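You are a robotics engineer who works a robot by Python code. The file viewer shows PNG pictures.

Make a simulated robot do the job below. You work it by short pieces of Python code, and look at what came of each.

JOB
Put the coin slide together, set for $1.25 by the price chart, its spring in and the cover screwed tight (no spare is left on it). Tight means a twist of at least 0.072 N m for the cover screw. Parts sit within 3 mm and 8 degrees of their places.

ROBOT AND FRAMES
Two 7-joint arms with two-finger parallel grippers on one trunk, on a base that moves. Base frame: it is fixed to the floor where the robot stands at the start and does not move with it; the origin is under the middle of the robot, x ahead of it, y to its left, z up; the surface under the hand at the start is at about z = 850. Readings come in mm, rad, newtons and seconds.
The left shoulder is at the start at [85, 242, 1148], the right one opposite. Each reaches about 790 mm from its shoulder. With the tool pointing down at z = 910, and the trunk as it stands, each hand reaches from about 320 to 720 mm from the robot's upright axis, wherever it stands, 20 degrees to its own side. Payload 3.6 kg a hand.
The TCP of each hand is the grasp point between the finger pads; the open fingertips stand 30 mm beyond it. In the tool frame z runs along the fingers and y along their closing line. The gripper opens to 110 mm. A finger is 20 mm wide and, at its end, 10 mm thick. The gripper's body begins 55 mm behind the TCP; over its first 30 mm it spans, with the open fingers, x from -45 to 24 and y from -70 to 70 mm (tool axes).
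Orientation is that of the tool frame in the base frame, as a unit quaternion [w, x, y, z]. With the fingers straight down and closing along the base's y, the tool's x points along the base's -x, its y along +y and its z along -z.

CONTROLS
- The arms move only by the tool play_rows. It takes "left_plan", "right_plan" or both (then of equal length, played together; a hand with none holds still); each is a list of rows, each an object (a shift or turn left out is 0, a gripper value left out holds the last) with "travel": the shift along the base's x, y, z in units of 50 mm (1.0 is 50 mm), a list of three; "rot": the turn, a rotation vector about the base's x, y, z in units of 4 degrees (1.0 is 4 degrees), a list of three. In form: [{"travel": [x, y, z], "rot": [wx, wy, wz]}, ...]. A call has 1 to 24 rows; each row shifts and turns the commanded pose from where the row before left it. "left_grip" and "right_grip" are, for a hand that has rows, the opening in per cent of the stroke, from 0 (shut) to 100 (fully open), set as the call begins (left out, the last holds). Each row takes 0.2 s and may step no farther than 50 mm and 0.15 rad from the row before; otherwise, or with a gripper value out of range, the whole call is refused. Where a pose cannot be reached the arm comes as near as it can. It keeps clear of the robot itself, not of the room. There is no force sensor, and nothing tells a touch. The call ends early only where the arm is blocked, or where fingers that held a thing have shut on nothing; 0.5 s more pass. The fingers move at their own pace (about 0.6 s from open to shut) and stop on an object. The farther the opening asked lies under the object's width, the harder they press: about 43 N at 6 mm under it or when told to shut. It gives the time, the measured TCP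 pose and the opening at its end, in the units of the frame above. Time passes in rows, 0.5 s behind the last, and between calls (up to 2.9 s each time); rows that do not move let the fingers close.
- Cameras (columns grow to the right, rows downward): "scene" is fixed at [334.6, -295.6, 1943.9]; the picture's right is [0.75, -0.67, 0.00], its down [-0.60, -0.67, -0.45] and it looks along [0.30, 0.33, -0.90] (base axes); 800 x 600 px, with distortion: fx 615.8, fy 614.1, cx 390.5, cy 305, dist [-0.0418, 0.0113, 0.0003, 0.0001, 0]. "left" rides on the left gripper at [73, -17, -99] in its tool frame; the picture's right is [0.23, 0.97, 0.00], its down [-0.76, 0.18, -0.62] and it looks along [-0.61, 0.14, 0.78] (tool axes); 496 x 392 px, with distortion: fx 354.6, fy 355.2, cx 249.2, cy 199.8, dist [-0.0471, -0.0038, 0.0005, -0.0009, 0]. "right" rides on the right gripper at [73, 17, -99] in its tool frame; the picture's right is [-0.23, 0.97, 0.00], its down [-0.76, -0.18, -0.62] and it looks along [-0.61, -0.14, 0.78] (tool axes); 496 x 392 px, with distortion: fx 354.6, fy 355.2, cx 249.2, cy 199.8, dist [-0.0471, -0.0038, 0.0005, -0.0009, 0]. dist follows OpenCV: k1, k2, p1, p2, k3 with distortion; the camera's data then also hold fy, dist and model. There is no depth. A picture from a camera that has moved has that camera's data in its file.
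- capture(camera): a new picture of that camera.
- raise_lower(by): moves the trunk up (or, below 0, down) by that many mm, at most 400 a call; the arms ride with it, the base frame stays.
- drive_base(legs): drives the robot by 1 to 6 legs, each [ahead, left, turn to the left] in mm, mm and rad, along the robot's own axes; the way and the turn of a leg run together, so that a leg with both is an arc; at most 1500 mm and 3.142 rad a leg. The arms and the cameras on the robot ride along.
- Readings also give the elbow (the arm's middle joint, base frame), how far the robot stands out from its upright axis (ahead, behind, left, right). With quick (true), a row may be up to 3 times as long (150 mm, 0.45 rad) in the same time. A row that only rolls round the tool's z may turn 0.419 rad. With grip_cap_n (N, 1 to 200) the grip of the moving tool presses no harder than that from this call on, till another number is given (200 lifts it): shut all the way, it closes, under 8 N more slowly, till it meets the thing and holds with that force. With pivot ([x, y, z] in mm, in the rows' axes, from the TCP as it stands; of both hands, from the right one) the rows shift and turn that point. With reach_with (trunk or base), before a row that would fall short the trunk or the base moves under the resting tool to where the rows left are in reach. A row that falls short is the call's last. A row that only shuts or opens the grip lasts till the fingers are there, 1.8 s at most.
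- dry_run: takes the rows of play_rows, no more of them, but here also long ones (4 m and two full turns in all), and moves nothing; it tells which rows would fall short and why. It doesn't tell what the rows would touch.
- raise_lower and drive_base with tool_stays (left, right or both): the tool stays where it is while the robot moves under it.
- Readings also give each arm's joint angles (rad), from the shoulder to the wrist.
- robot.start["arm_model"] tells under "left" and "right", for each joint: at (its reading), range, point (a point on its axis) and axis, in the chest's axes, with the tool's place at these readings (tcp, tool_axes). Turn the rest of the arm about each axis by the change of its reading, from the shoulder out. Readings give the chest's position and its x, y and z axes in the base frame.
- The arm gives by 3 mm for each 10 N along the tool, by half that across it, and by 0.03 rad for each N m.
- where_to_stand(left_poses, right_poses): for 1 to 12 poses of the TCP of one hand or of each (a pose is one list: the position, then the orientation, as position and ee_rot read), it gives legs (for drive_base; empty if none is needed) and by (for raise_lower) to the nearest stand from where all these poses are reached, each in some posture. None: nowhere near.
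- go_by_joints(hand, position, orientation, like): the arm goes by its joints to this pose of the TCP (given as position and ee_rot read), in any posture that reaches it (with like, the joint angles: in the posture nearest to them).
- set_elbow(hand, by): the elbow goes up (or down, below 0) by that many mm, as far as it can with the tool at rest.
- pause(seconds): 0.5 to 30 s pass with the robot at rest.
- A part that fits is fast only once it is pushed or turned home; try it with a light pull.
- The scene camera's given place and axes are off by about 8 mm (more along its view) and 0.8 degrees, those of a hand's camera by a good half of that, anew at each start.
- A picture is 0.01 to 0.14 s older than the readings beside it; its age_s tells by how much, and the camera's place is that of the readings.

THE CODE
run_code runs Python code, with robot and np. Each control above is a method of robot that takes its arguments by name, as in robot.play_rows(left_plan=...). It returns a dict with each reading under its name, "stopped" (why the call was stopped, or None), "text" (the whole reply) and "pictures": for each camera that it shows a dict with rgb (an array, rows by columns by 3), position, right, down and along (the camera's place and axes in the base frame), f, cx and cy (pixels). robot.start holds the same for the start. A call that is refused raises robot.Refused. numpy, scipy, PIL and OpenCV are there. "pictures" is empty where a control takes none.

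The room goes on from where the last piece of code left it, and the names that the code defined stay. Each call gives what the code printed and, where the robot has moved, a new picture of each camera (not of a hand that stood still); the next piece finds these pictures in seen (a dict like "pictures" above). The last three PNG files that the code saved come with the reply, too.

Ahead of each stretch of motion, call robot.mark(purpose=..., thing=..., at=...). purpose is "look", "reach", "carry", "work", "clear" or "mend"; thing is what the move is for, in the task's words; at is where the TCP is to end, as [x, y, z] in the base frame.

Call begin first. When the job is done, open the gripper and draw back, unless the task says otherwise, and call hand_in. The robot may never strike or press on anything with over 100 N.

Request:
begin()

```text
The code runs in /workdir/runs/start0.
time_s: 0.0
left_position: [368.5, 293.5, 1153.8]
left_ee_rot: [0.001, -0.001, 1.0, 0.0]
left_gripper_width: 110.2
left_joint angles: [-0.047, 2.192, 0.654, 2.105, 2.861, -1.866, 1.398]
left_elbow: [151.8, 484.8, 1334.8]
right_position: [349.6, -8.5, 1109.9]
right_ee_rot: [-0.001, 0.001, 1.0, 0.0]
right_gripper_width: 110.0
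right_joint angles: [2.213, 0.271, -1.508, 1.96, -1.705, 1.909, -2.054]
right_elbow: [357.8, -296.6, 1287.4]
trunk travel left (down, up): [-265.0, 498.0]
robot x, y, heading: [-1.0, 0.3, -0.001]
stands out: [432.0, 271.0, 563.0, 351.0]
chest position: [65.3, 1.7, 1151.8]
chest axes: [[0.9834, 0.0, -0.1812], [0.0, 1.0, -0.0001], [0.1812, 0.0001, 0.9834]]
at 0 s; pictures: scene, right, left
```

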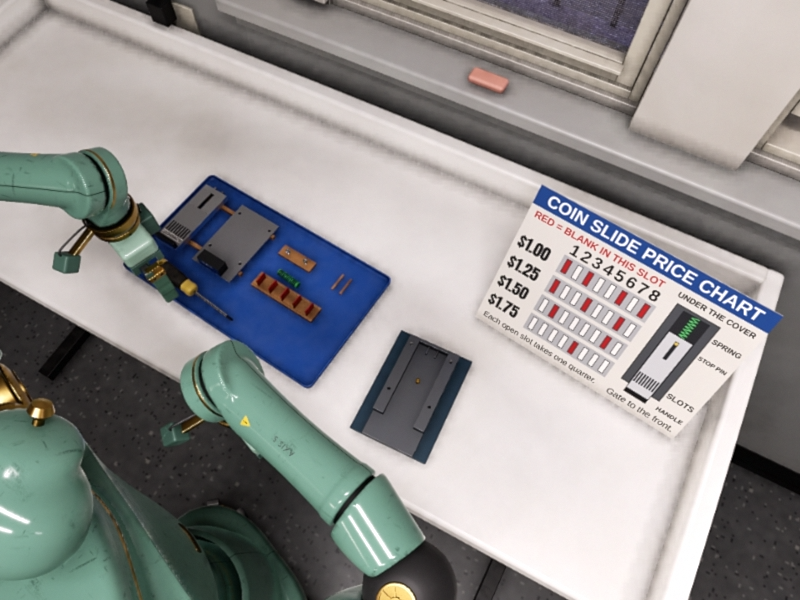

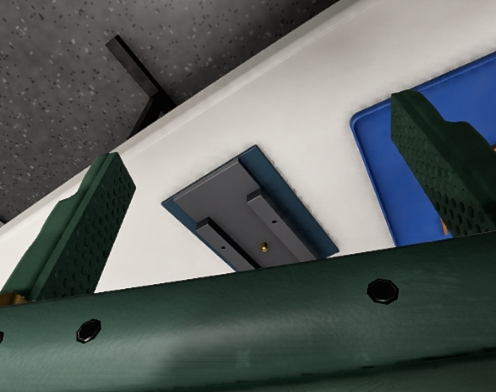

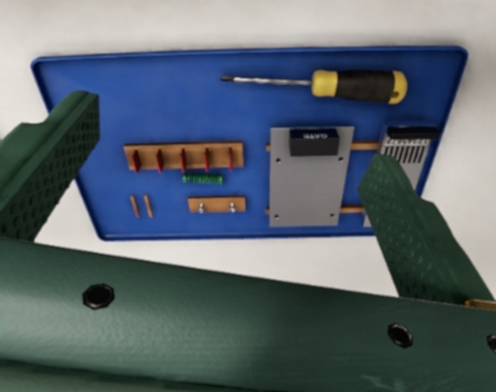

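```python
from PIL import Image
import cv2, json
S=robot.start
print(S.keys())
for k,v in S['pictures'].items():
    print(k,{a:b for a,b in v.items() if a!='rgb'})
print(S['arm_model'])
def crop(pic,x0,y0,x1,y1,s,name):
    im=Image.fromarray(np.asarray(pic['rgb']).astype(np.uint8)).crop((x0,y0,x1,y1))
    im=im.resize((int((x1-x0)*s),int((y1-y0)*s)),Image.BICUBIC); im.save(name)
P=S['pictures']
crop(P['scene'],460,170,790,450,4,'a.png')
crop(P['scene'],130,160,410,400,5,'b.png')
crop(P['left'],100,40,470,250,4,'c.png')
```

```text
dict_keys(['stopped', 'text', 'time_s', 'left_position', 'left_ee_rot', 'left_gripper_width', 'left_joint angles', 'left_elbow', 'right_position', 'right_ee_rot', 'right_gripper_width', 'right_joint angles', 'right_elbow', 'trunk travel left (down, up)', 'robot x, y, heading', 'stands out', 'chest position', 'chest axes', 'pictures', 'arm_model'])
scene {'position': array([ 334.6, -295.6, 1943.9]), 'right': array([ 0.7452, -0.6669,  0.    ]), 'down': array([-0.5969, -0.6669, -0.446 ]), 'along': array([ 0.2974,  0.3324, -0.895 ]), 'f': 615.8, 'cx': 390.5, 'cy': 305.0, 'fy': 614.1, 'dist': array([-0.0418,  0.0113,  0.0003,  0.0001,  0.    ]), 'model': 'radial', 'age_s': 0.072}
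right {'position': array([ 275.3,    9.2, 1206.6]), 'right': array([ 2.262e-01,  9.741e-01, -8.000e-04]), 'down': array([ 0.7627, -0.1766,  0.6221]), 'along': array([ 0.6058, -0.1413, -0.7829]), 'f': 354.6, 'cx': 249.2, 'cy': 199.8, 'fy': 355.2, 'dist': array([-0.0471, -0.0038,  0.0005, -0.0009,  0.    ]), 'model': 'radial', 'age_s': 0.094}
left {'position': array([ 296.8,  276.8, 1253.3]), 'right': array([-2.295e-01,  9.733e-01,  8.000e-04]), 'down': array([0.7604, 0.1788, 0.6244]), 'along': array([ 0.6076,  0.144 , -0.7811]), 'f': 354.6, 'cx': 249.2, 'cy': 199.8, 'fy': 355.2, 'dist': array([-0.0471, -0.0038,  0.0005, -0.0009,  0.    ]), 'model': 'radial', 'age_s': 0.1}
{'left': {'at': [-0.04747, 2.19283, 0.65397, 2.10504, 2.8599, -1.86663, 1.39853], 'range': [[-1.15192, 2.96706], [-0.40143, 2.56563], [-2.56563, 2.56563], [0.03491, 2.51327], [-2.86234, 2.86234], [-2.86234, 2.86234], [-3.00197, 3.00197]], 'point': [[19.4, 173.5, 0.2], [19.4, 241.6, 0.2], [21.9, 317.6, 54.7], [51.7, 484.7, 195.2], [127.9, 433.6, 225.5], [262.7, 292.8, 244.4], [272.9, 292.8, 190.3]], 'axis': [[0.0, -1.0, -0.0001], [0.9989, 0.0, -0.0469], [-0.0273, -0.8126, -0.5822], [0.5775, 0.4625, -0.6727], [-0.6884, 0.7189, -0.0966], [-0.9303, -0.1501, 0.3347], [-0.184, -0.0001, 0.9829]], 'slides': [False, False, False, False, False, False, False], 'tcp': [297.7, 292.9, 57.6], 'tool_axes': [[-0.9829, -0.0018, -0.184], [-0.0018, 1.0, -0.0002], [0.184, 0.0001, -0.9829]]}, 'right': {'at': [2.2129, 0.27035, -1.50762, 1.95966, -1.70484, 1.91009, -2.05408], 'range': [[-1.15192, 2.96706], [-0.40143, 2.56563], [-2.56563, 2.56563], [0.03491, 2.51327], [-2.86234, 2.86234], [-2.86234, 2.86234], [-3.00197, 3.00197]], 'point': [[19.4, -173.8, 0.2], [19.4, -241.9, 0.2], [91.6, -266.9, 54.2], [265.2, -297.2, 186.4], [276.0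, -202.4, 202.1], [250.5, -8.3, 197.3], [260.4, -8.3, 143.2]], 'axis': [[0.0, -1.0, -0.0001], [0.5992, 0.0001, -0.8006], [0.7715, -0.2671, 0.5774], [-0.6115, -0.0609, 0.7889], [-0.1301, 0.9912, -0.0243], [-0.6641, 0.402, -0.6304], [0.1806, 0.0001, -0.9836]], 'slides': [False, False, False, False, False, False, False], 'tcp': [284.8, -8.2, 10.5], 'tool_axes': [[-0.9836, -0.0007, -0.1806], [-0.0008, 1.0, 0.0], [0.1806, 0.0001, -0.9836]]}}
at 0 s; pictures: a.png, b.png, c.png
```

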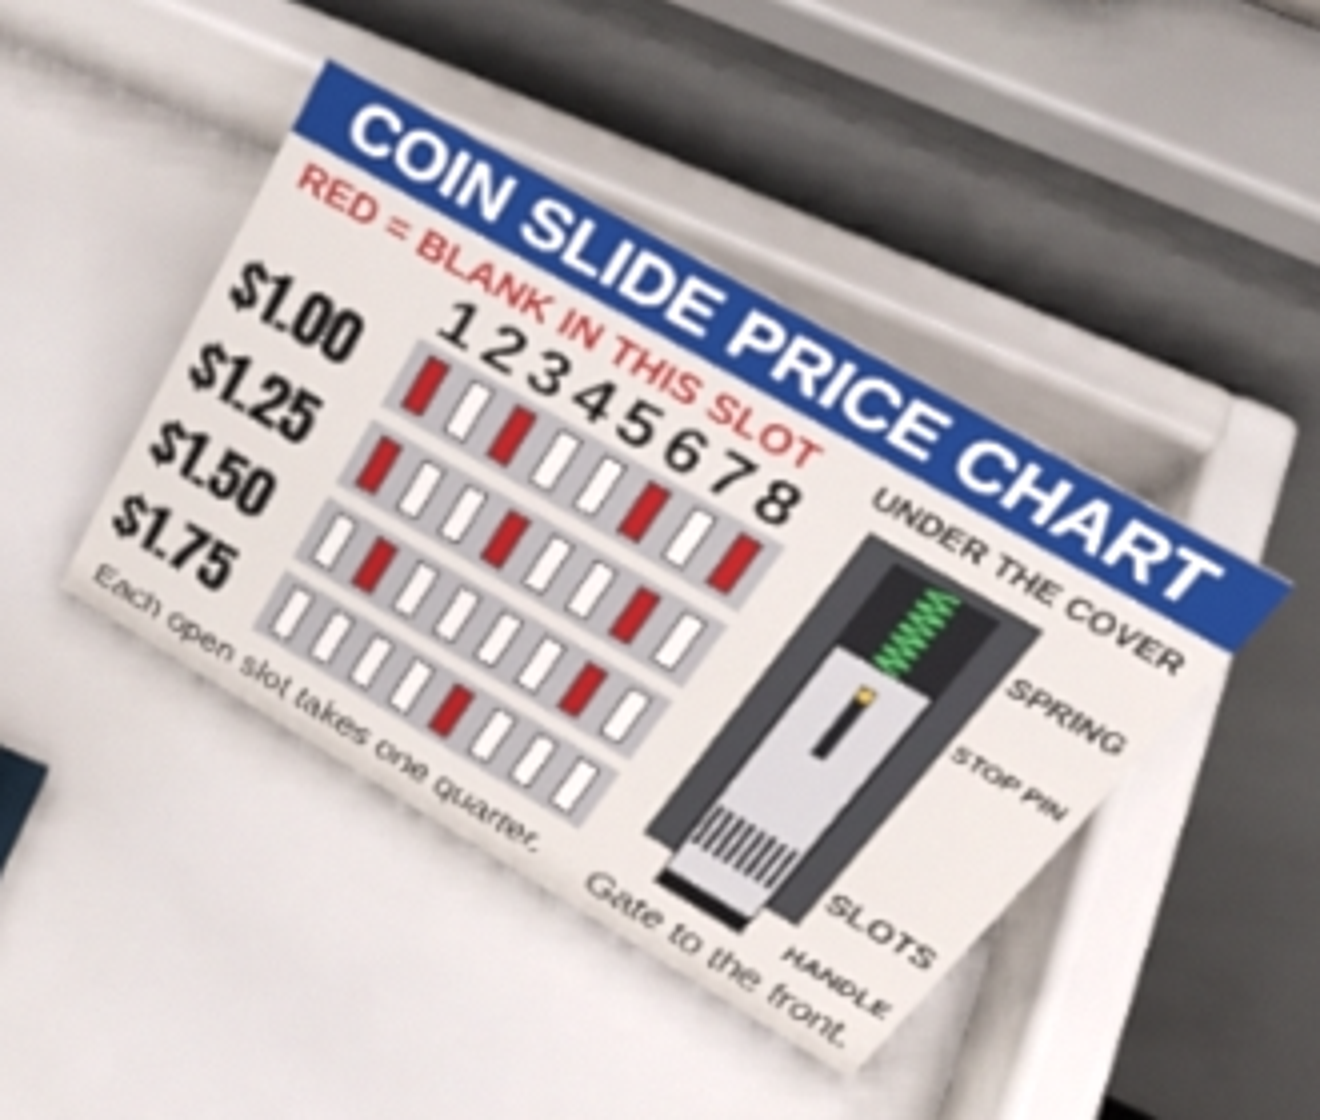

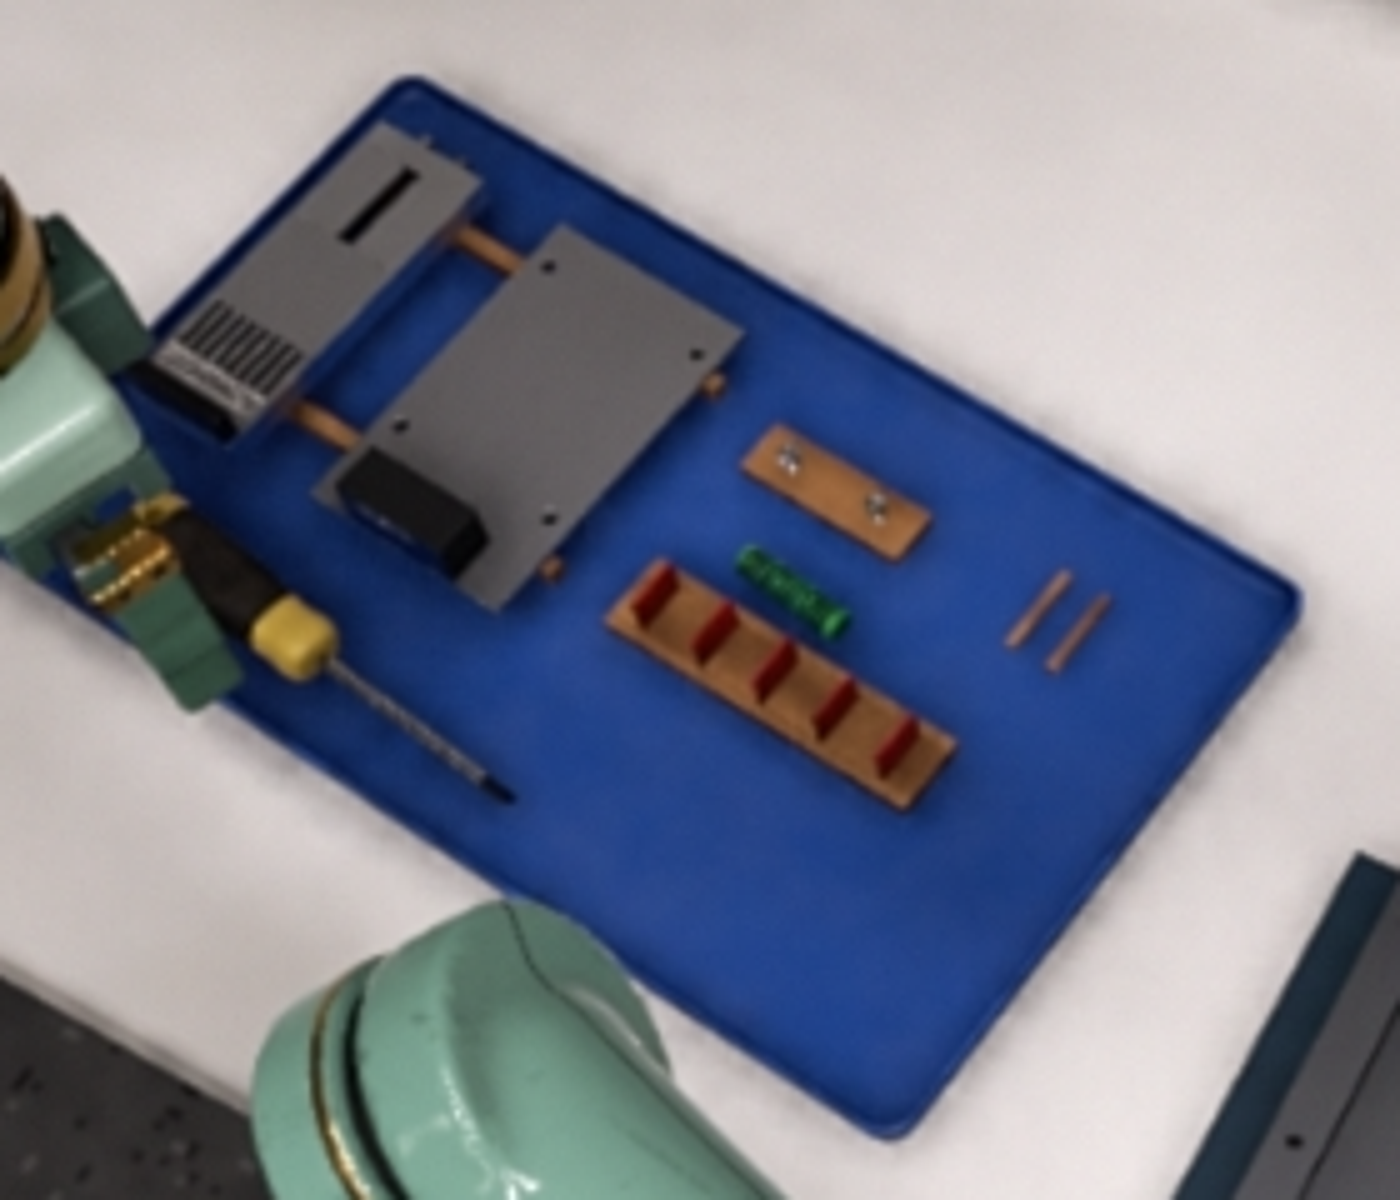

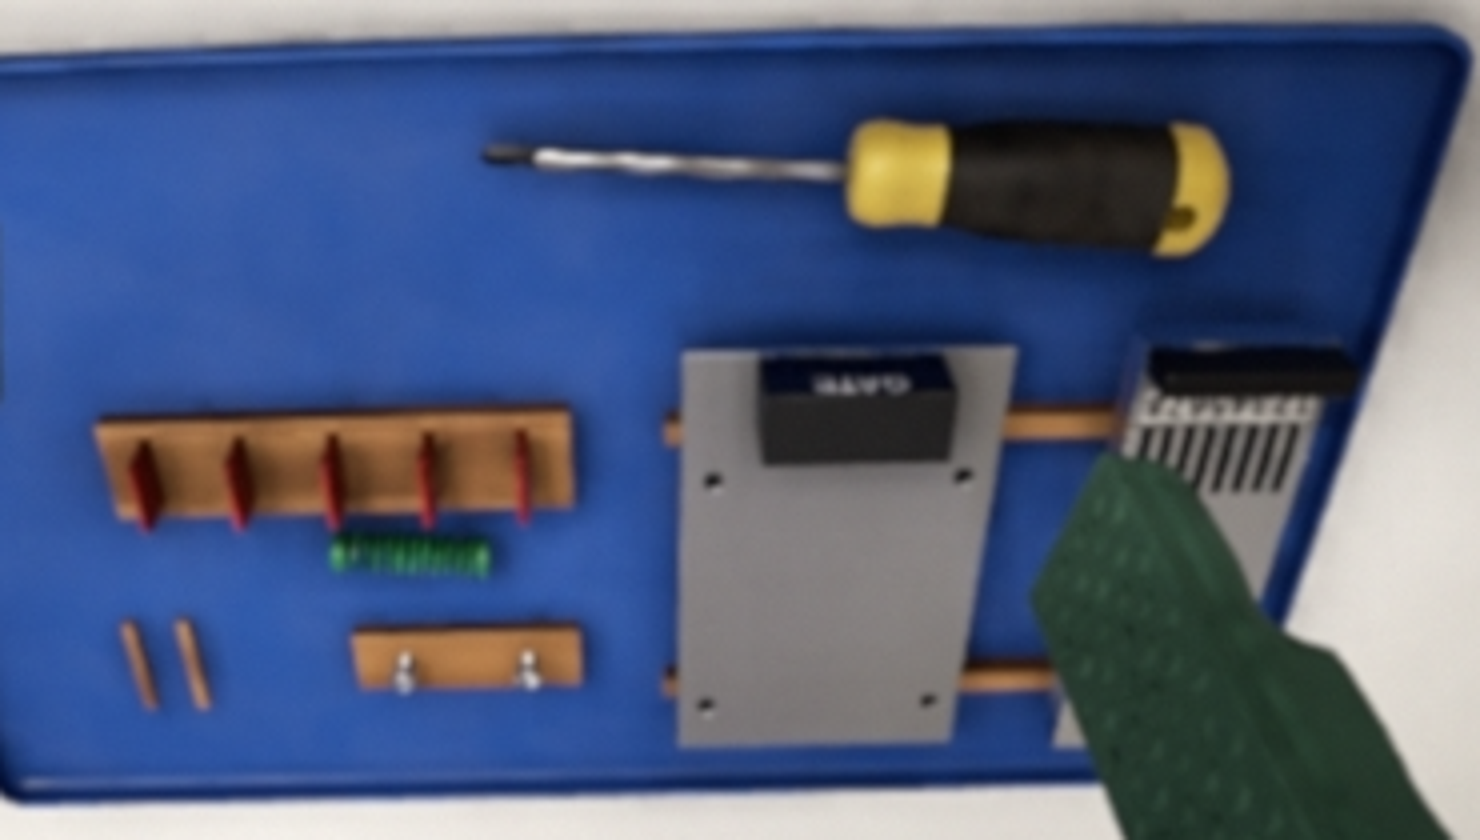

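```python
def avg(cam,n=8):
    ps=[robot.capture(camera=cam)['pictures'][cam] for i in range(n)]
    p=dict(ps[-1]); p['rgb']=np.mean([np.asarray(q['rgb'],float) for q in ps],0)
    return p
sc0=avg('scene'); l0=avg('left'); r0=avg('right')
crop(sc0,335,315,490,475,8,'a.png')
crop(r0,150,130,350,290,7,'b.png')
crop(sc0,150,170,290,295,10,'c.png')
print(robot.capture(camera='scene')['text'])
```

```text
taken
at 0 s; pictures: a.png, b.png, c.png
```

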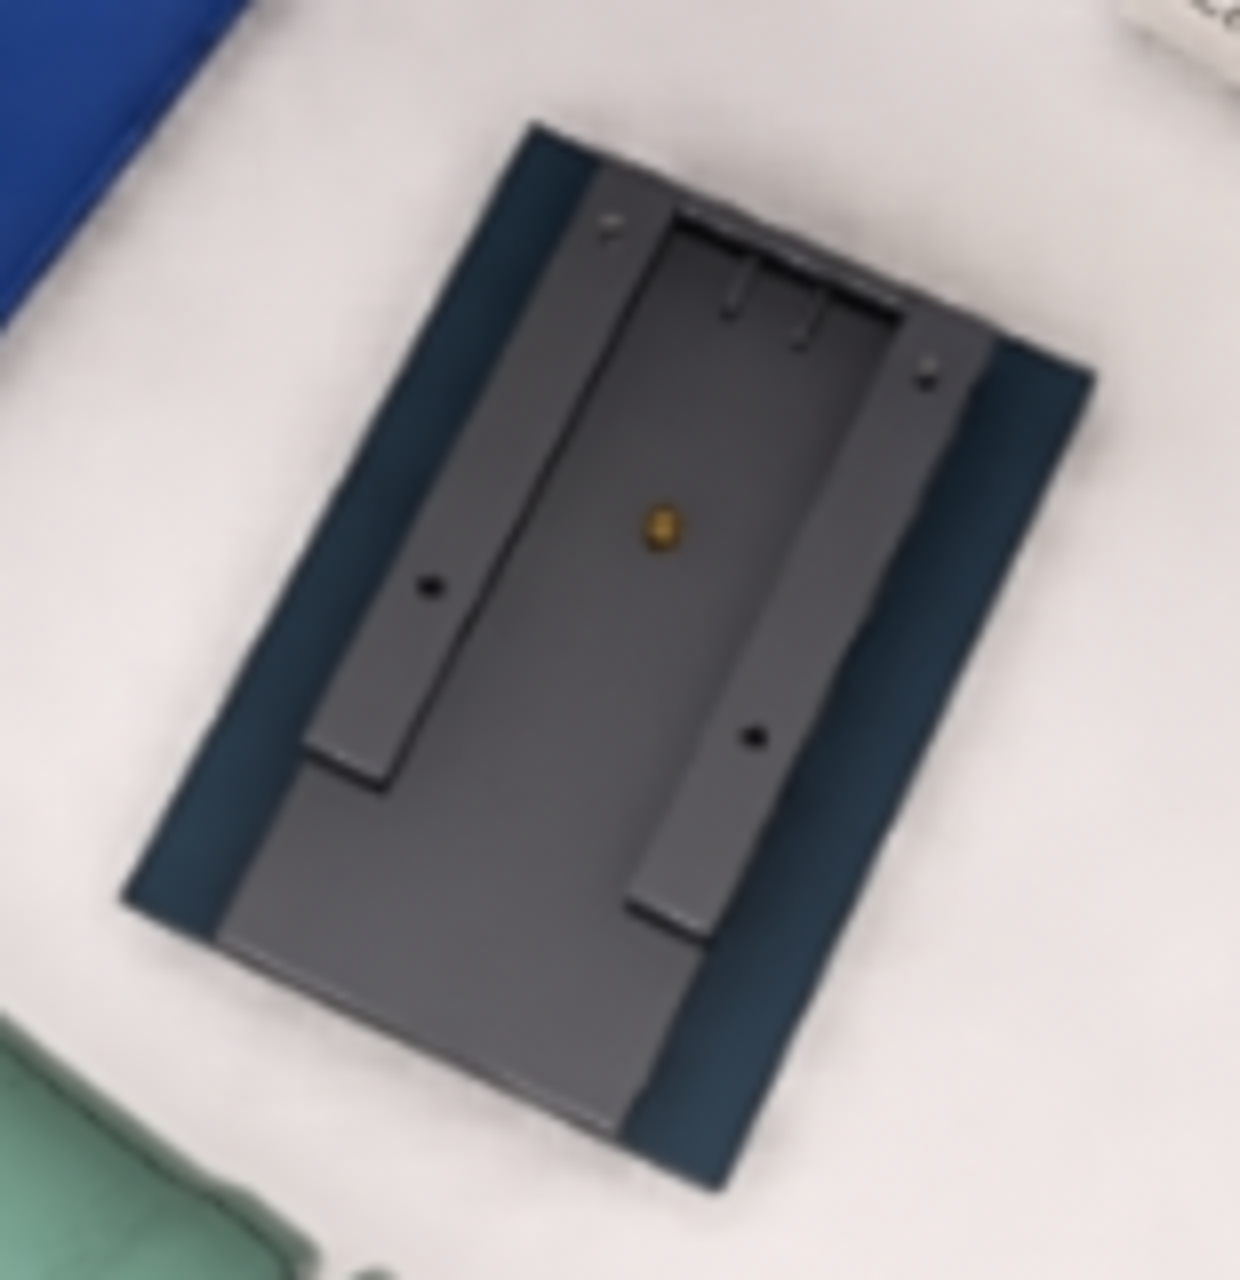

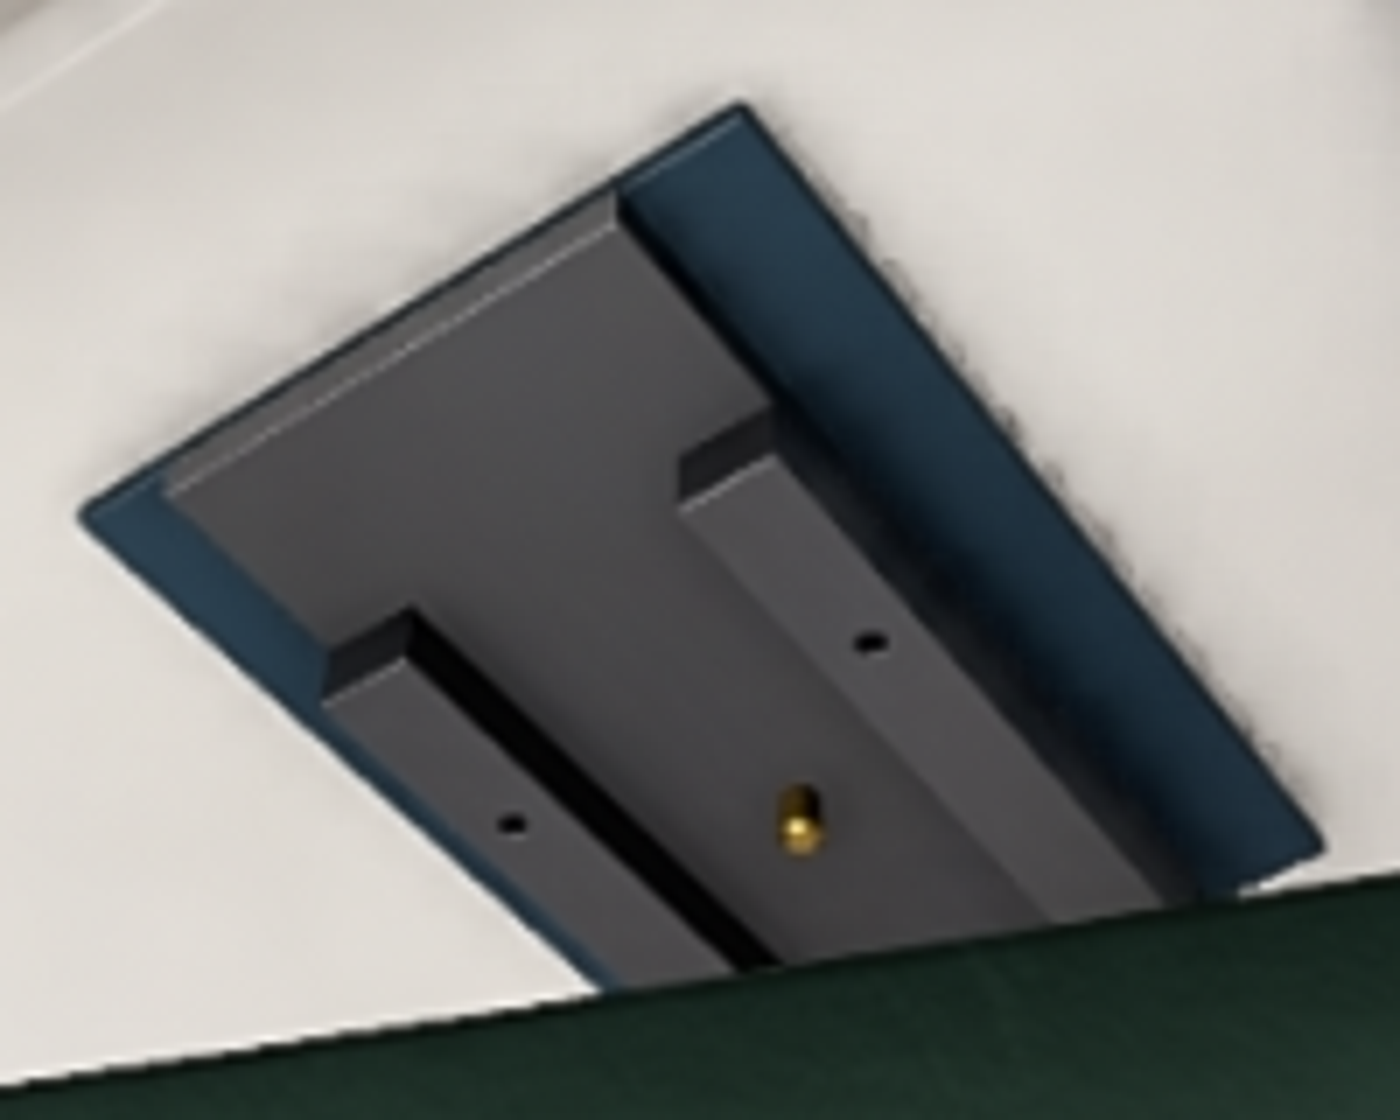

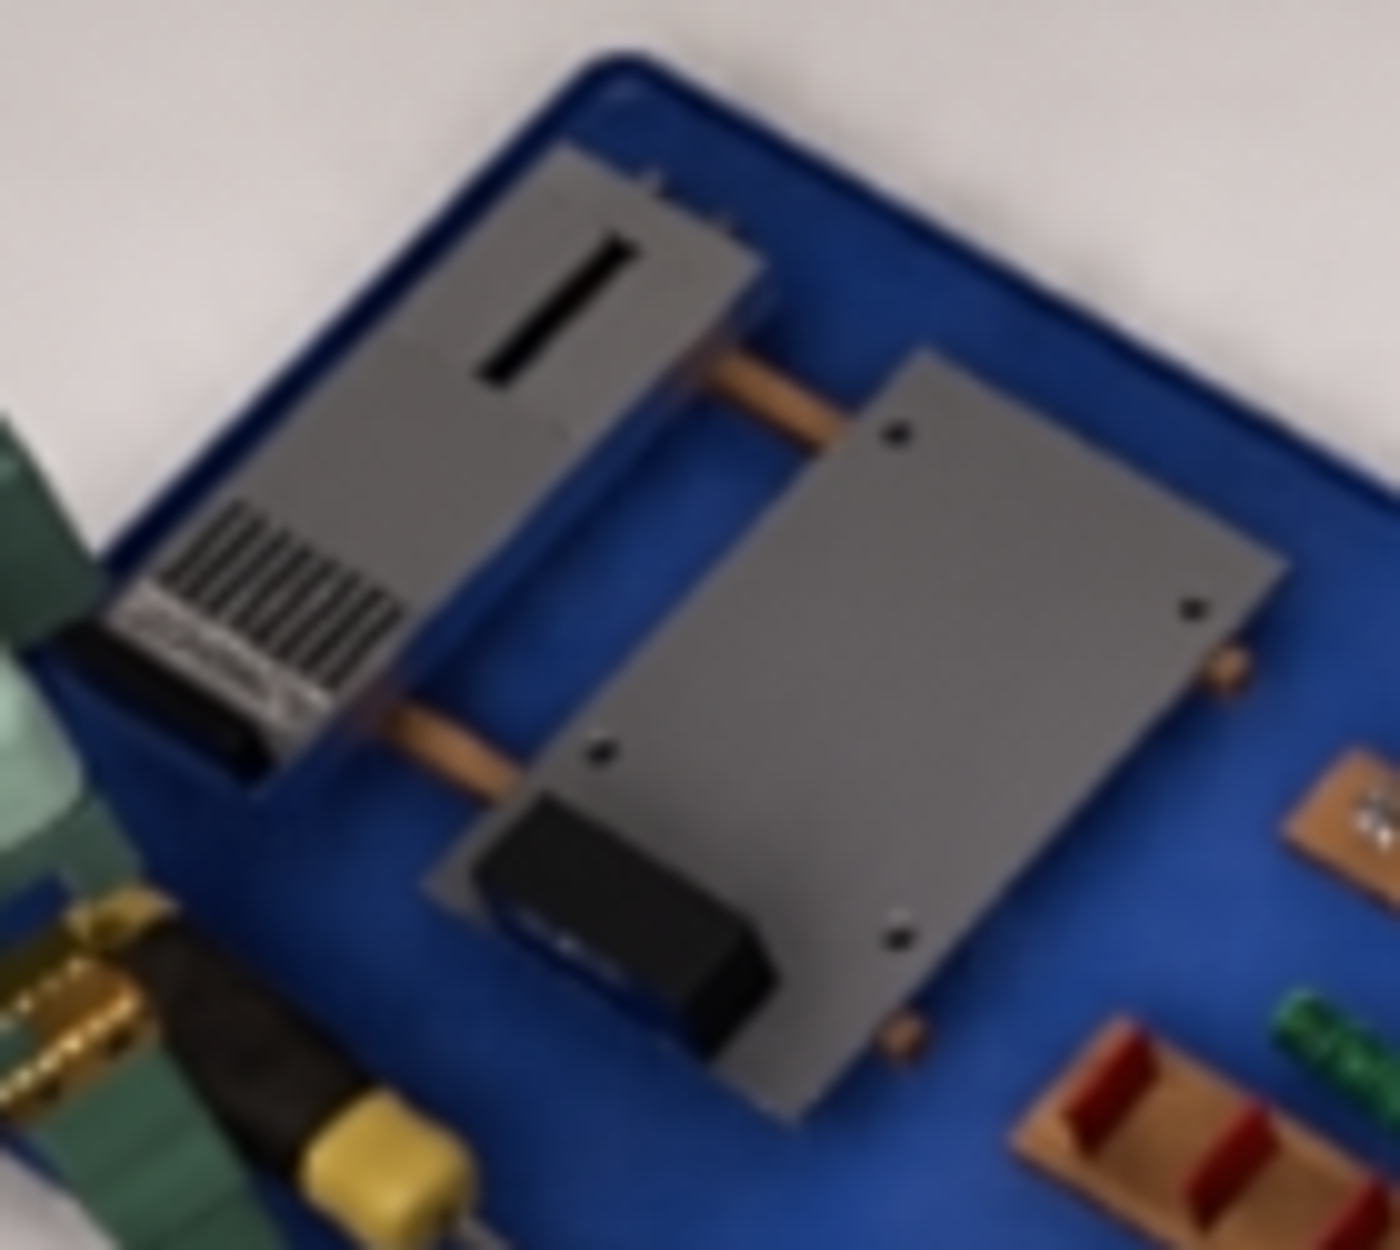

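```python
from scipy.spatial.transform import Rotation as Rot
from scipy.optimize import least_squares
np.set_printoptions(precision=2,suppress=True,linewidth=160)
def Kof(p): return np.array([[p['f'],0,p['cx']],[0,p['fy'],p['cy']],[0,0,1.]])
def Rof(p):
    M=np.array([p['right'],p['down'],p['along']],float).T
    u,s,vt=np.linalg.svd(M); return u@vt
def ray(p,uv):
    n=cv2.undistortPoints(np.array(uv,float).reshape(-1,1,2),Kof(p),np.array(p['dist'],float)).reshape(-1,2)
    d=np.c_[n,np.ones(len(n))]@Rof(p).T
    return d/np.linalg.norm(d,axis=1)[:,None]
def onz(p,uv,z):
    d=ray(p,uv); o=np.array(p['position'],float)
    return np.squeeze(o+d*((z-o[2])/d[:,2])[:,None])
def proj(p,X):
    X=np.array(X,float).reshape(-1,3); c=(X-p['position'])@Rof(p)
    x=c[:,0]/c[:,2]; y=c[:,1]/c[:,2]; k1,k2,p1,p2,k3=p['dist']; r2=x*x+y*y
    g=1+k1*r2+k2*r2*r2+k3*r2**3
    xd=x*g+2*p1*x*y+p2*(r2+2*x*x); yd=y*g+p1*(r2+2*y*y)+2*p2*x*y
    return np.squeeze(np.c_[p['f']*xd+p['cx'],p['fy']*yd+p['cy']])
def tri(obs):
    A=np.zeros((3,3));b=np.zeros(3)
    for p,uv in obs:
        d=ray(p,uv)[0];M=np.eye(3)-np.outer(d,d);A+=M;b+=M@p['position']
    X=np.linalg.solve(A,b)
    return X,[float(np.round(np.linalg.norm(proj(p,X)-uv),2)) for p,uv in obs]
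def cp(x,y,x0,y0,s): return np.array([x0+x/s-0.5,y0+y/s-0.5])
for n,a,b in [('holeL',(430,586),(870,642)),('holeR',(754,737),(512,824)),('pin',(662,522),(802,838)),('baseFL',(120,897),(742,104)),('baseFR',(720,1192),(80,515)),('baseBL',(534,120),(1325,848)),('railL out',(305,738),(776,454)),('railR out',(710,932),(324,707))]:
    print(n,*tri([(sc0,cp(*a,335,315,8)),(r0,cp(*b,150,130,7))]))
for n,a,b in [('cFL',(601,751),(963,476)),('cFR',(898,938),(713,481)),('cBL',(896,433),(928,700)),('cBR',(1192,609),(706,705)),('corFL',(420,885),(1018,346)),('corFR',(795,1125),(684,351)),('corBL',(925,345),(950,741)),('corBR',(1290,563),(679,746))]:
    print(n,*tri([(sc0,cp(*a,150,170,10)),(l0,cp(*b,100,40,4))]))
def ortho(p,z,x0,x1,y0,y1,s,name,grid=20):
    # picture up = +x, left = +y
    xs=x1-(np.arange(int((x1-x0)*s))+.5)/s; ys=y1-(np.arange(int((y1-y0)*s))+.5)/s
    Y,X=np.meshgrid(ys,xs)
    uv=proj(p,np.c_[X.ravel(),Y.ravel(),np.full(X.size,z)]).astype(np.float32)
    im=cv2.remap(np.asarray(p['rgb'],np.float32),uv[:,0].reshape(X.shape),uv[:,1].reshape(X.shape),cv2.INTER_CUBIC).clip(0,255).astype(np.uint8).copy()
    if grid:
        for x in np.arange(np.ceil(x0/grid)*grid,x1,grid):
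            r=int((x1-x)*s); cv2.line(im,(0,r),(12,r),(255,255,0),1); cv2.putText(im,str(int(x)),(14,r+4),0,.4,(255,255,0),1)
            for y in np.arange(np.ceil(y0/grid)*grid,y1,grid): cv2.circle(im,(int((y1-y)*s),r),1,(255,255,0),-1)
        for y in np.arange(np.ceil(y0/grid)*grid,y1,grid):
            c=int((y1-y)*s); cv2.line(im,(c,0),(c,12),(255,255,0),1); cv2.putText(im,str(int(y)),(c-12,24),0,.4,(255,255,0),1)
    if name: Image.fromarray(im).save(name)
    return im
ortho(sc0,855,300,750,-200,600,1.8,'a.png',50); ortho(l0,860,350,680,120,580,3,'b.png',20);
```

```text
holeL [571.87 -25.36 878.14] [1.83, 2.66]
holeR [ 601.71 -100.01  878.76] [1.87, 2.49]
pin [622.71 -48.07 873.73] [1.76, 2.37]
baseFL [475.76 -27.03 852.02] [2.05, 3.21]
baseFR [ 531.18 -164.9   852.96] [1.72, 2.32]
baseBL [677.68  54.17 847.42] [1.78, 2.43]
railL out [527.16 -33.13 877.87] [1.83, 2.77]
railR out [ 564.05 -125.33  879.28] [1.61, 2.2]
cFL [503.52 446.46 875.67] [2.22, 3.58]
cFR [522.51 369.09 877.47] [2.02, 3.24]
cBL [595.92 472.34 872.33] [2.24, 3.27]
cBR [614.95 394.11 874.38] [2.12, 3.07]
corFL [457.67 444.79 875.79] [2.19, 3.75]
corFR [481.84 348.15 877.21] [2.1, 3.58]
corBL [614.75 489.03 869.55] [2.11, 3.03]
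corBR [637.32 390.33 873.25] [2.12, 2.99]
at 0 s; pictures: a.png, b.png
```

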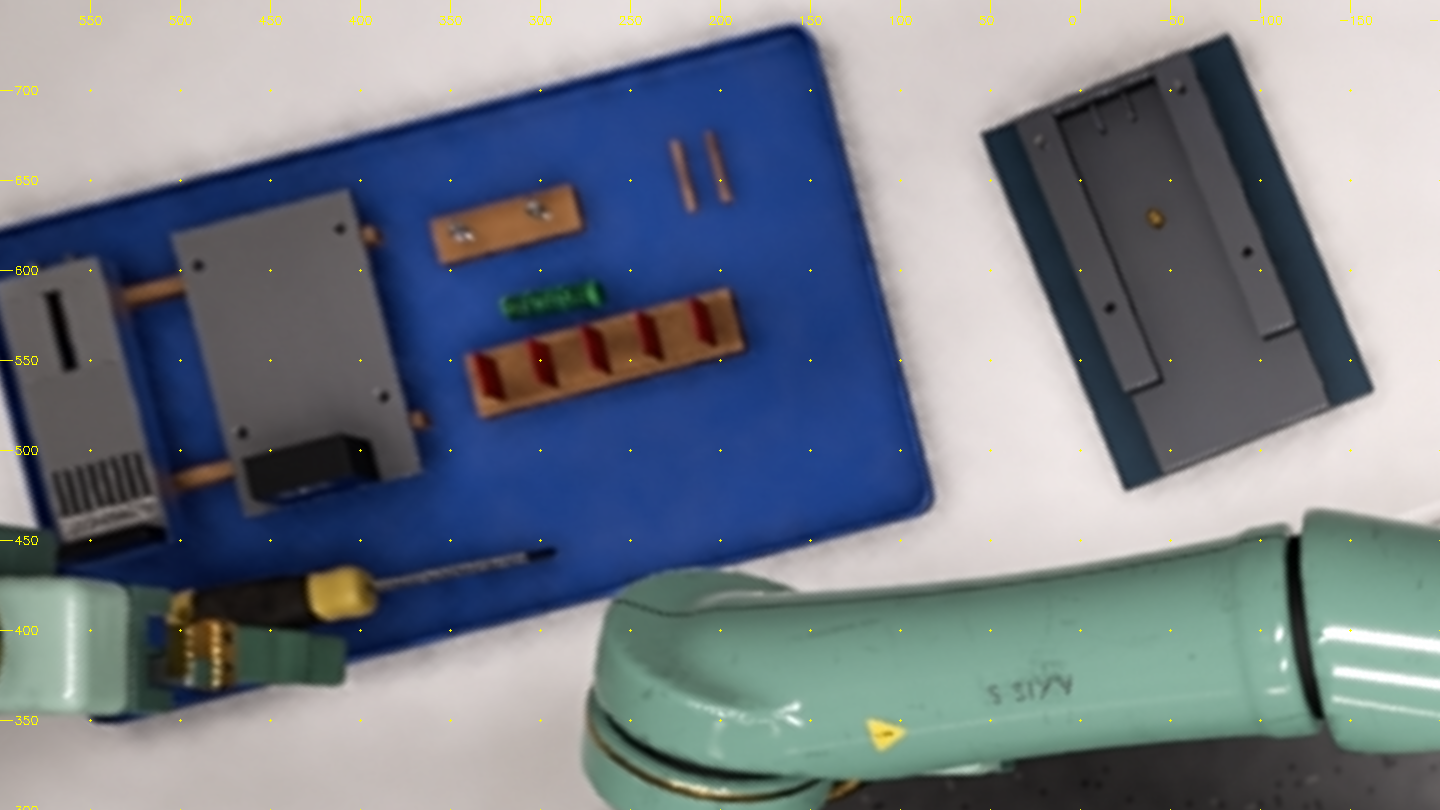

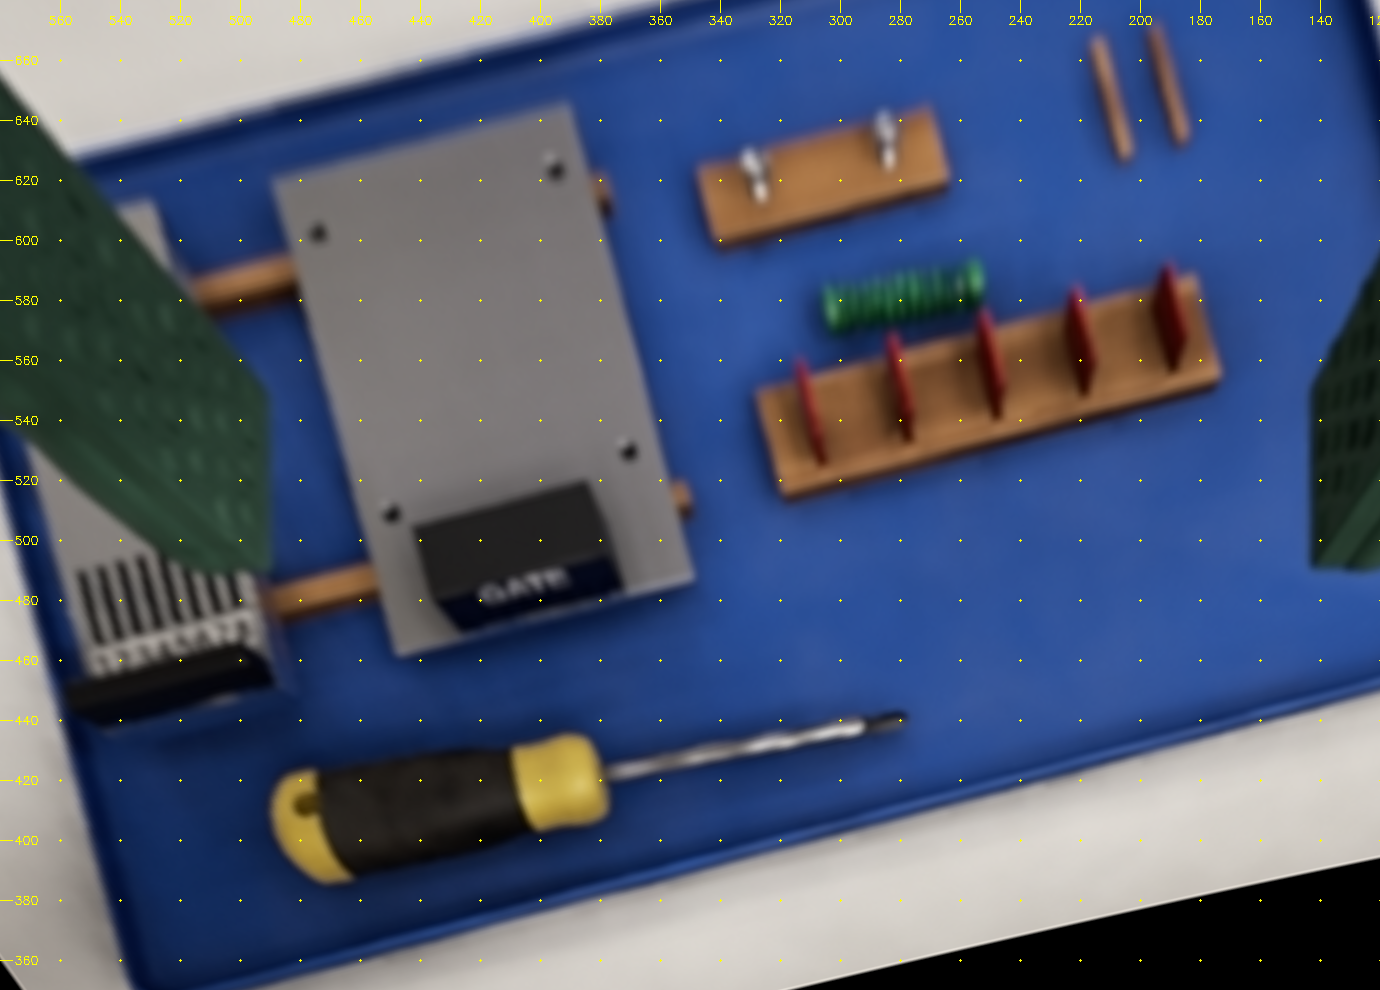

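```python
crop(sc0,0,300,600,600,2.5,'a.png')
print('edge',onz(sc0,[(0,281),(100,336),(170,376),(450,534),(565,599)],850))
print('edge r',onz(r0,[(0,226),(130,137),(350,0)],850))
print('feet',onz(sc0,[(40,372),(52,381),(80,328),(495,560),(480,598)],20), onz(r0,[(112,38),(160,95)],30))
print('base',onz(sc0,[(180,522),(215,505),(260,530),(300,590)],250))
AM=S['arm_model']
def fk(hand,q,full=False):
    m=AM[hand]; R=np.eye(3); t=np.zeros(3); pts=[]
    for i in range(7):
        a=np.array(m['axis'][i]); a=a/np.linalg.norm(a); p=np.array(m['point'][i])
        pts.append(R@p+t)
        Ri=Rot.from_rotvec(a*(q[i]-m['at'][i])).as_matrix()
        t=R@(p-Ri@p)+t; R=R@Ri
    T=np.array(m['tool_axes']).T
    if full: return R@np.array(m['tcp'])+t,R@T,np.array(pts)
    return R@np.array(m['tcp'])+t,R@T
C=np.array(S['chest axes']).T; c0=np.array(S['chest position'])
for h in ['left','right']:
    p,R,pts=fk(h,S[h+'_joint angles'],True); print(C@p+c0,C@R,pts@C.T+c0)
def Rz(d): return Rot.from_euler('z',d,degrees=True).as_matrix()
def Ry(d): return Rot.from_euler('y',d,degrees=True).as_matrix()
def Rx(d): return Rot.from_euler('x',d,degrees=True).as_matrix()
D0=np.diag([-1.,1,-1])
def down(yaw): return Rz(yaw)@D0
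def quat(R):
    x,y,z,w=Rot.from_matrix(R).as_quat(); return [float(w),float(x),float(y),float(z)]
def q2R(q): return Rot.from_quat([q[1],q[2],q[3],q[0]]).as_matrix()
def pose(p,R): return [float(a) for a in p]+quat(R)
L=[pose((490,525,895),down(14)),pose((520,-90,900),down(22)),pose((485,400,915),down(14)),pose((560,-74,920),down(22))]
Rr=[pose((612,326,900),down(14)),pose((578,278,885),down(104)),pose((545,250,900),down(14)),pose((670,-30,900),down(22)),pose((572,-25,1060),down(22))]
print(robot.where_to_stand(left_poses=L,right_poses=Rr))
print(robot.where_to_stand(left_poses=L))
print(robot.where_to_stand(right_poses=Rr))
print(robot.where_to_stand(right_poses=L+Rr))
```

```text
edge [[ 136.5   687.73  850.  ]
 [ 230.06  438.6   850.  ]
 [ 287.99  276.32  850.  ]
 [ 484.92 -277.61  850.  ]
 [ 553.13 -474.64  850.  ]]
edge r [[ 517.96 -405.72  850.  ]
 [ 432.38 -166.16  850.  ]
 [ 348.16   85.32  850.  ]]
feet [[ -69.43 1015.23   20.  ]
 [ -54.12  959.05   20.  ]
 [ 113.6  1069.38   20.  ]
 [ 646.02 -403.62   20.  ]
 [ 541.33 -445.87   20.  ]] [[ 454.31 -477.09   30.  ]
 [ 666.66 -398.72   30.  ]]
base [[  57.17  226.13  250.  ]
 [ 151.84  200.67  250.  ]
 [ 203.76   69.96  250.  ]
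 [ 192.42 -113.03  250.  ]]
[ 368.36  294.42 1154.58] [[-1. -0.  0.]
 [-0.  1. -0.]
 [-0. -0. -1.]] [[  84.41  175.2  1148.46]
 [  84.41  243.3  1148.46]
 [  96.71  319.35 1201.54]
 [ 151.38  486.58 1334.18]
 [ 231.81  435.51 1350.26]
 [ 367.82  294.74 1344.62]
 [ 368.04  294.62 1289.57]]
[ 347.48   -6.56 1110.47] [[-1. -0. -0.]
 [-0.  1.  0.]
 [ 0.  0. -1.]] [[  84.41 -172.1  1148.5 ]
 [  84.41 -240.2  1148.51]
 [ 165.18 -265.25 1188.53]
 [ 359.83 -295.68 1287.08]
 [ 373.34 -200.88 1300.54]
 [ 347.48   -6.77 1300.38]
 [ 347.45   -6.74 1245.38]]
{'stopped': None, 'text': 'legs: None\nby: None', 'legs': None, 'by': None, 'pictures': {}}
{'stopped': None, 'text': 'legs: [[75.0, -75.0, 0.0]]\nby: 0.0', 'legs': [[75.0, -75.0, 0.0]], 'by': 0.0, 'pictures': {}}
{'stopped': None, 'text': 'legs: [[150.0, 225.0, 0.0], [0.0, 0.0, 0.262]]\nby: 0.0', 'legs': [[150.0, 225.0, 0.0], [0.0, 0.0, 0.262]], 'by': 0.0, 'pictures': {}}
{'stopped': None, 'text': 'legs: [[75.0, 300.0, 0.0], [0.0, 0.0, 0.524]]\nby: 0.0', 'legs': [[75.0, 300.0, 0.0], [0.0, 0.0, 0.524]], 'by': 0.0, 'pictures': {}}
at 0 s; pictures: scene, a.png
```

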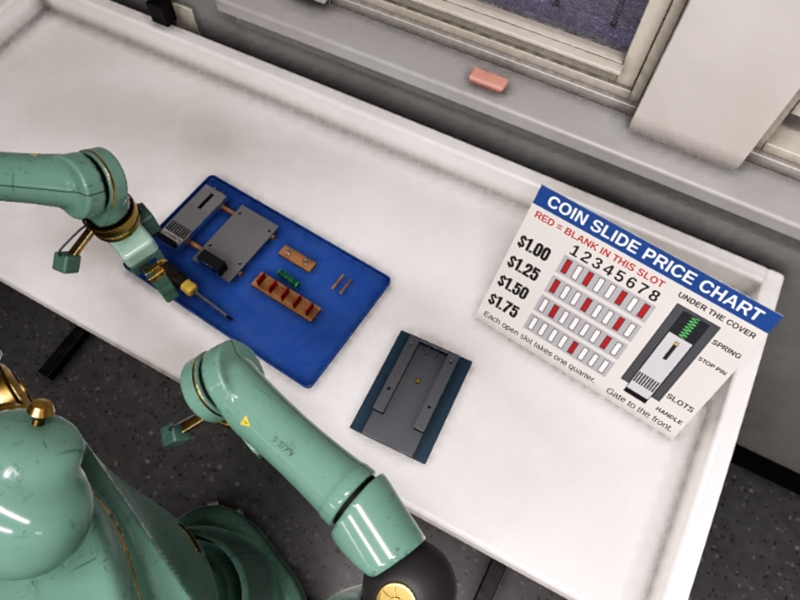

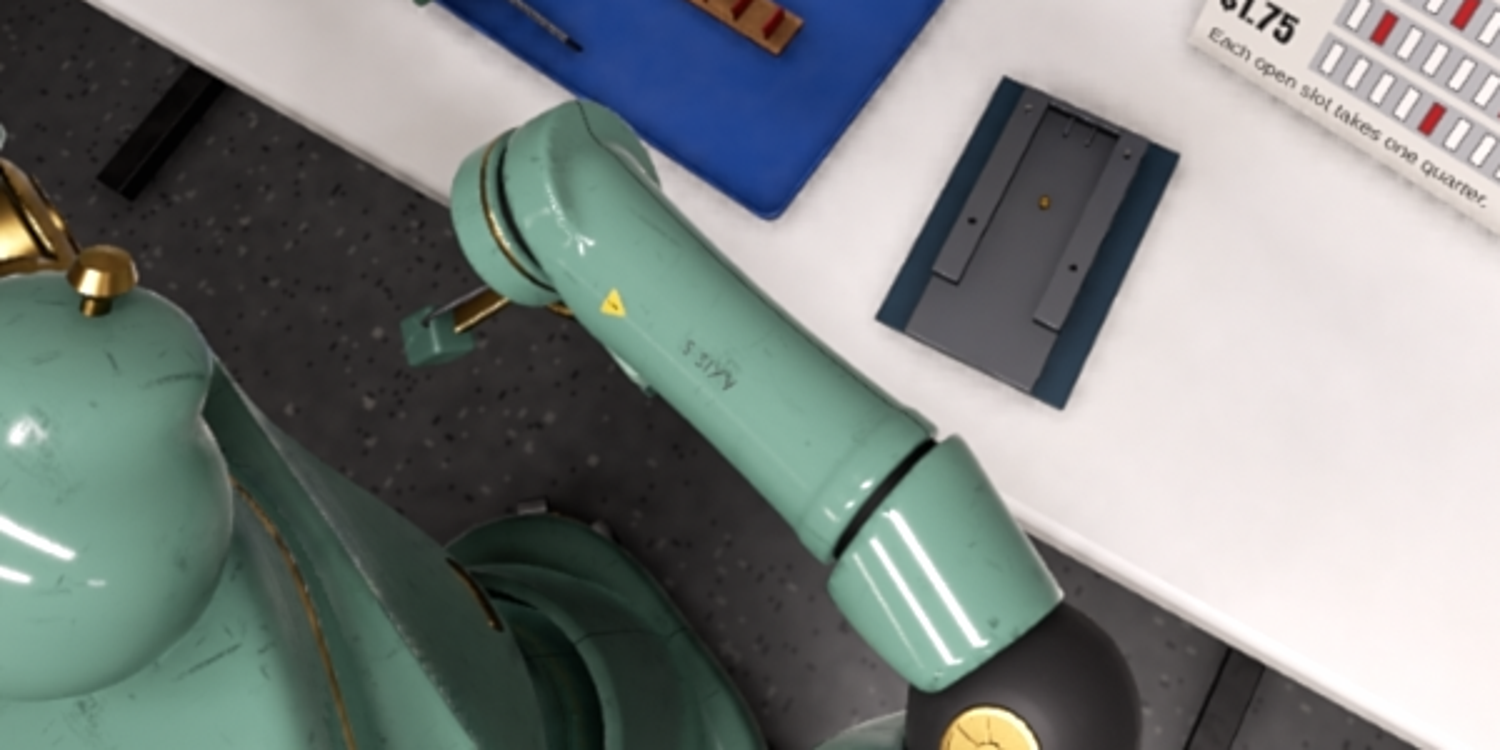

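```python
ortho(sc0,835,-150,550,-450,450,1.4,'a.png',50)
def ik(hand,p,R,base,q0,chest=None,w=0.02):
    if chest is None:
        B=Rz(np.degrees(base[2])); cc=B@(c0+[1,0,0])+[base[0],base[1],0]; CC=B@C
    else: cc,CC=chest
    pl=CC.T@(np.array(p,float)-cc); Rl=CC.T@R
    rg=np.array(AM[hand]['range']); q0=np.clip(q0,rg[:,0]+.06,rg[:,1]-.06)
    def f(q):
        a,b=fk(hand,q); return np.r_[(a-pl)/10,Rot.from_matrix(b@Rl.T).as_rotvec()*30,w*(q-q0)]
    r=least_squares(f,q0,bounds=(rg[:,0]+.05,rg[:,1]-.05),max_nfev=60)
    return r.x,np.linalg.norm(r.fun[:3])*10,np.degrees(np.linalg.norm(r.fun[3:6])/30)
# wrist distance vs. elbow angle
for e in [.04,.3,.5,.7,1.0,2.5]:
    q=np.array(S['right_joint angles']); q[3]=e; _,_,pts=fk('right',q,True); print(e,np.linalg.norm(pts[5]-pts[1]))
LP=np.array([(485,525,895),(535,-84,895),(485,405,915),(560,-74,920),(420,400,890)])
RP=np.array([(612,326,895),(578,278,885),(550,250,895),(665,-32,895),(572,-25,1060)])
best=[]
for u in [60,100,130,160]:
  bb=None
  for v in range(-200,300,10):
    for h in range(-10,50,2):
        xy=Rz(19.6)@[u,v,0]; B=Rz(h)
        dl=np.linalg.norm(LP+[0,0,190]-(xy+B@[85,242,1148]),axis=1); dr=np.linalg.norm(RP+[0,0,190]-(xy+B@[85,-242,1148]),axis=1)
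        m=max(dl.max(),dr.max())
        if bb is None or m<bb[0]: bb=(m,u,v,h,xy,dl,dr)
  print(bb)
```

```text
0.04 600.9785820047863
0.3 601.9169501804022
0.5 595.7319441525041
0.7 583.6043372972014
1.0 554.5530440627937
2.5 245.53632251283224
(np.float64(613.5984126520202), 60, -100, 40, array([ 90.07, -74.08,   0.  ]), array([607.02, 594.19, 542.76, 610.76, 485.92]), array([613.6 , 556.67, 517.77, 399.17, 333.17]))
(np.float64(582.0741437481014), 100, -110, 42, array([131.11, -70.08,   0.  ]), array([580.77, 565.2 , 513.39, 581.18, 457.56]), array([582.07, 525.74, 487.66, 353.92, 291.91]))
(np.float64(561.0747303928858), 130, -110, 42, array([159.37, -60.02,   0.  ]), array([552.62, 544.96, 483.82, 560.08, 428.55]), array([561.07, 505.26, 467.81, 324.75, 265.58]))
(np.float64(539.5850750746695), 160, -120, 44, array([190.98, -59.37,   0.  ]), array([536.78, 523.25, 464.88, 537.94, 410.72]), array([539.59, 484.66, 448.25, 290.1 , 236.14]))
at 0 s; pictures: a.png
```

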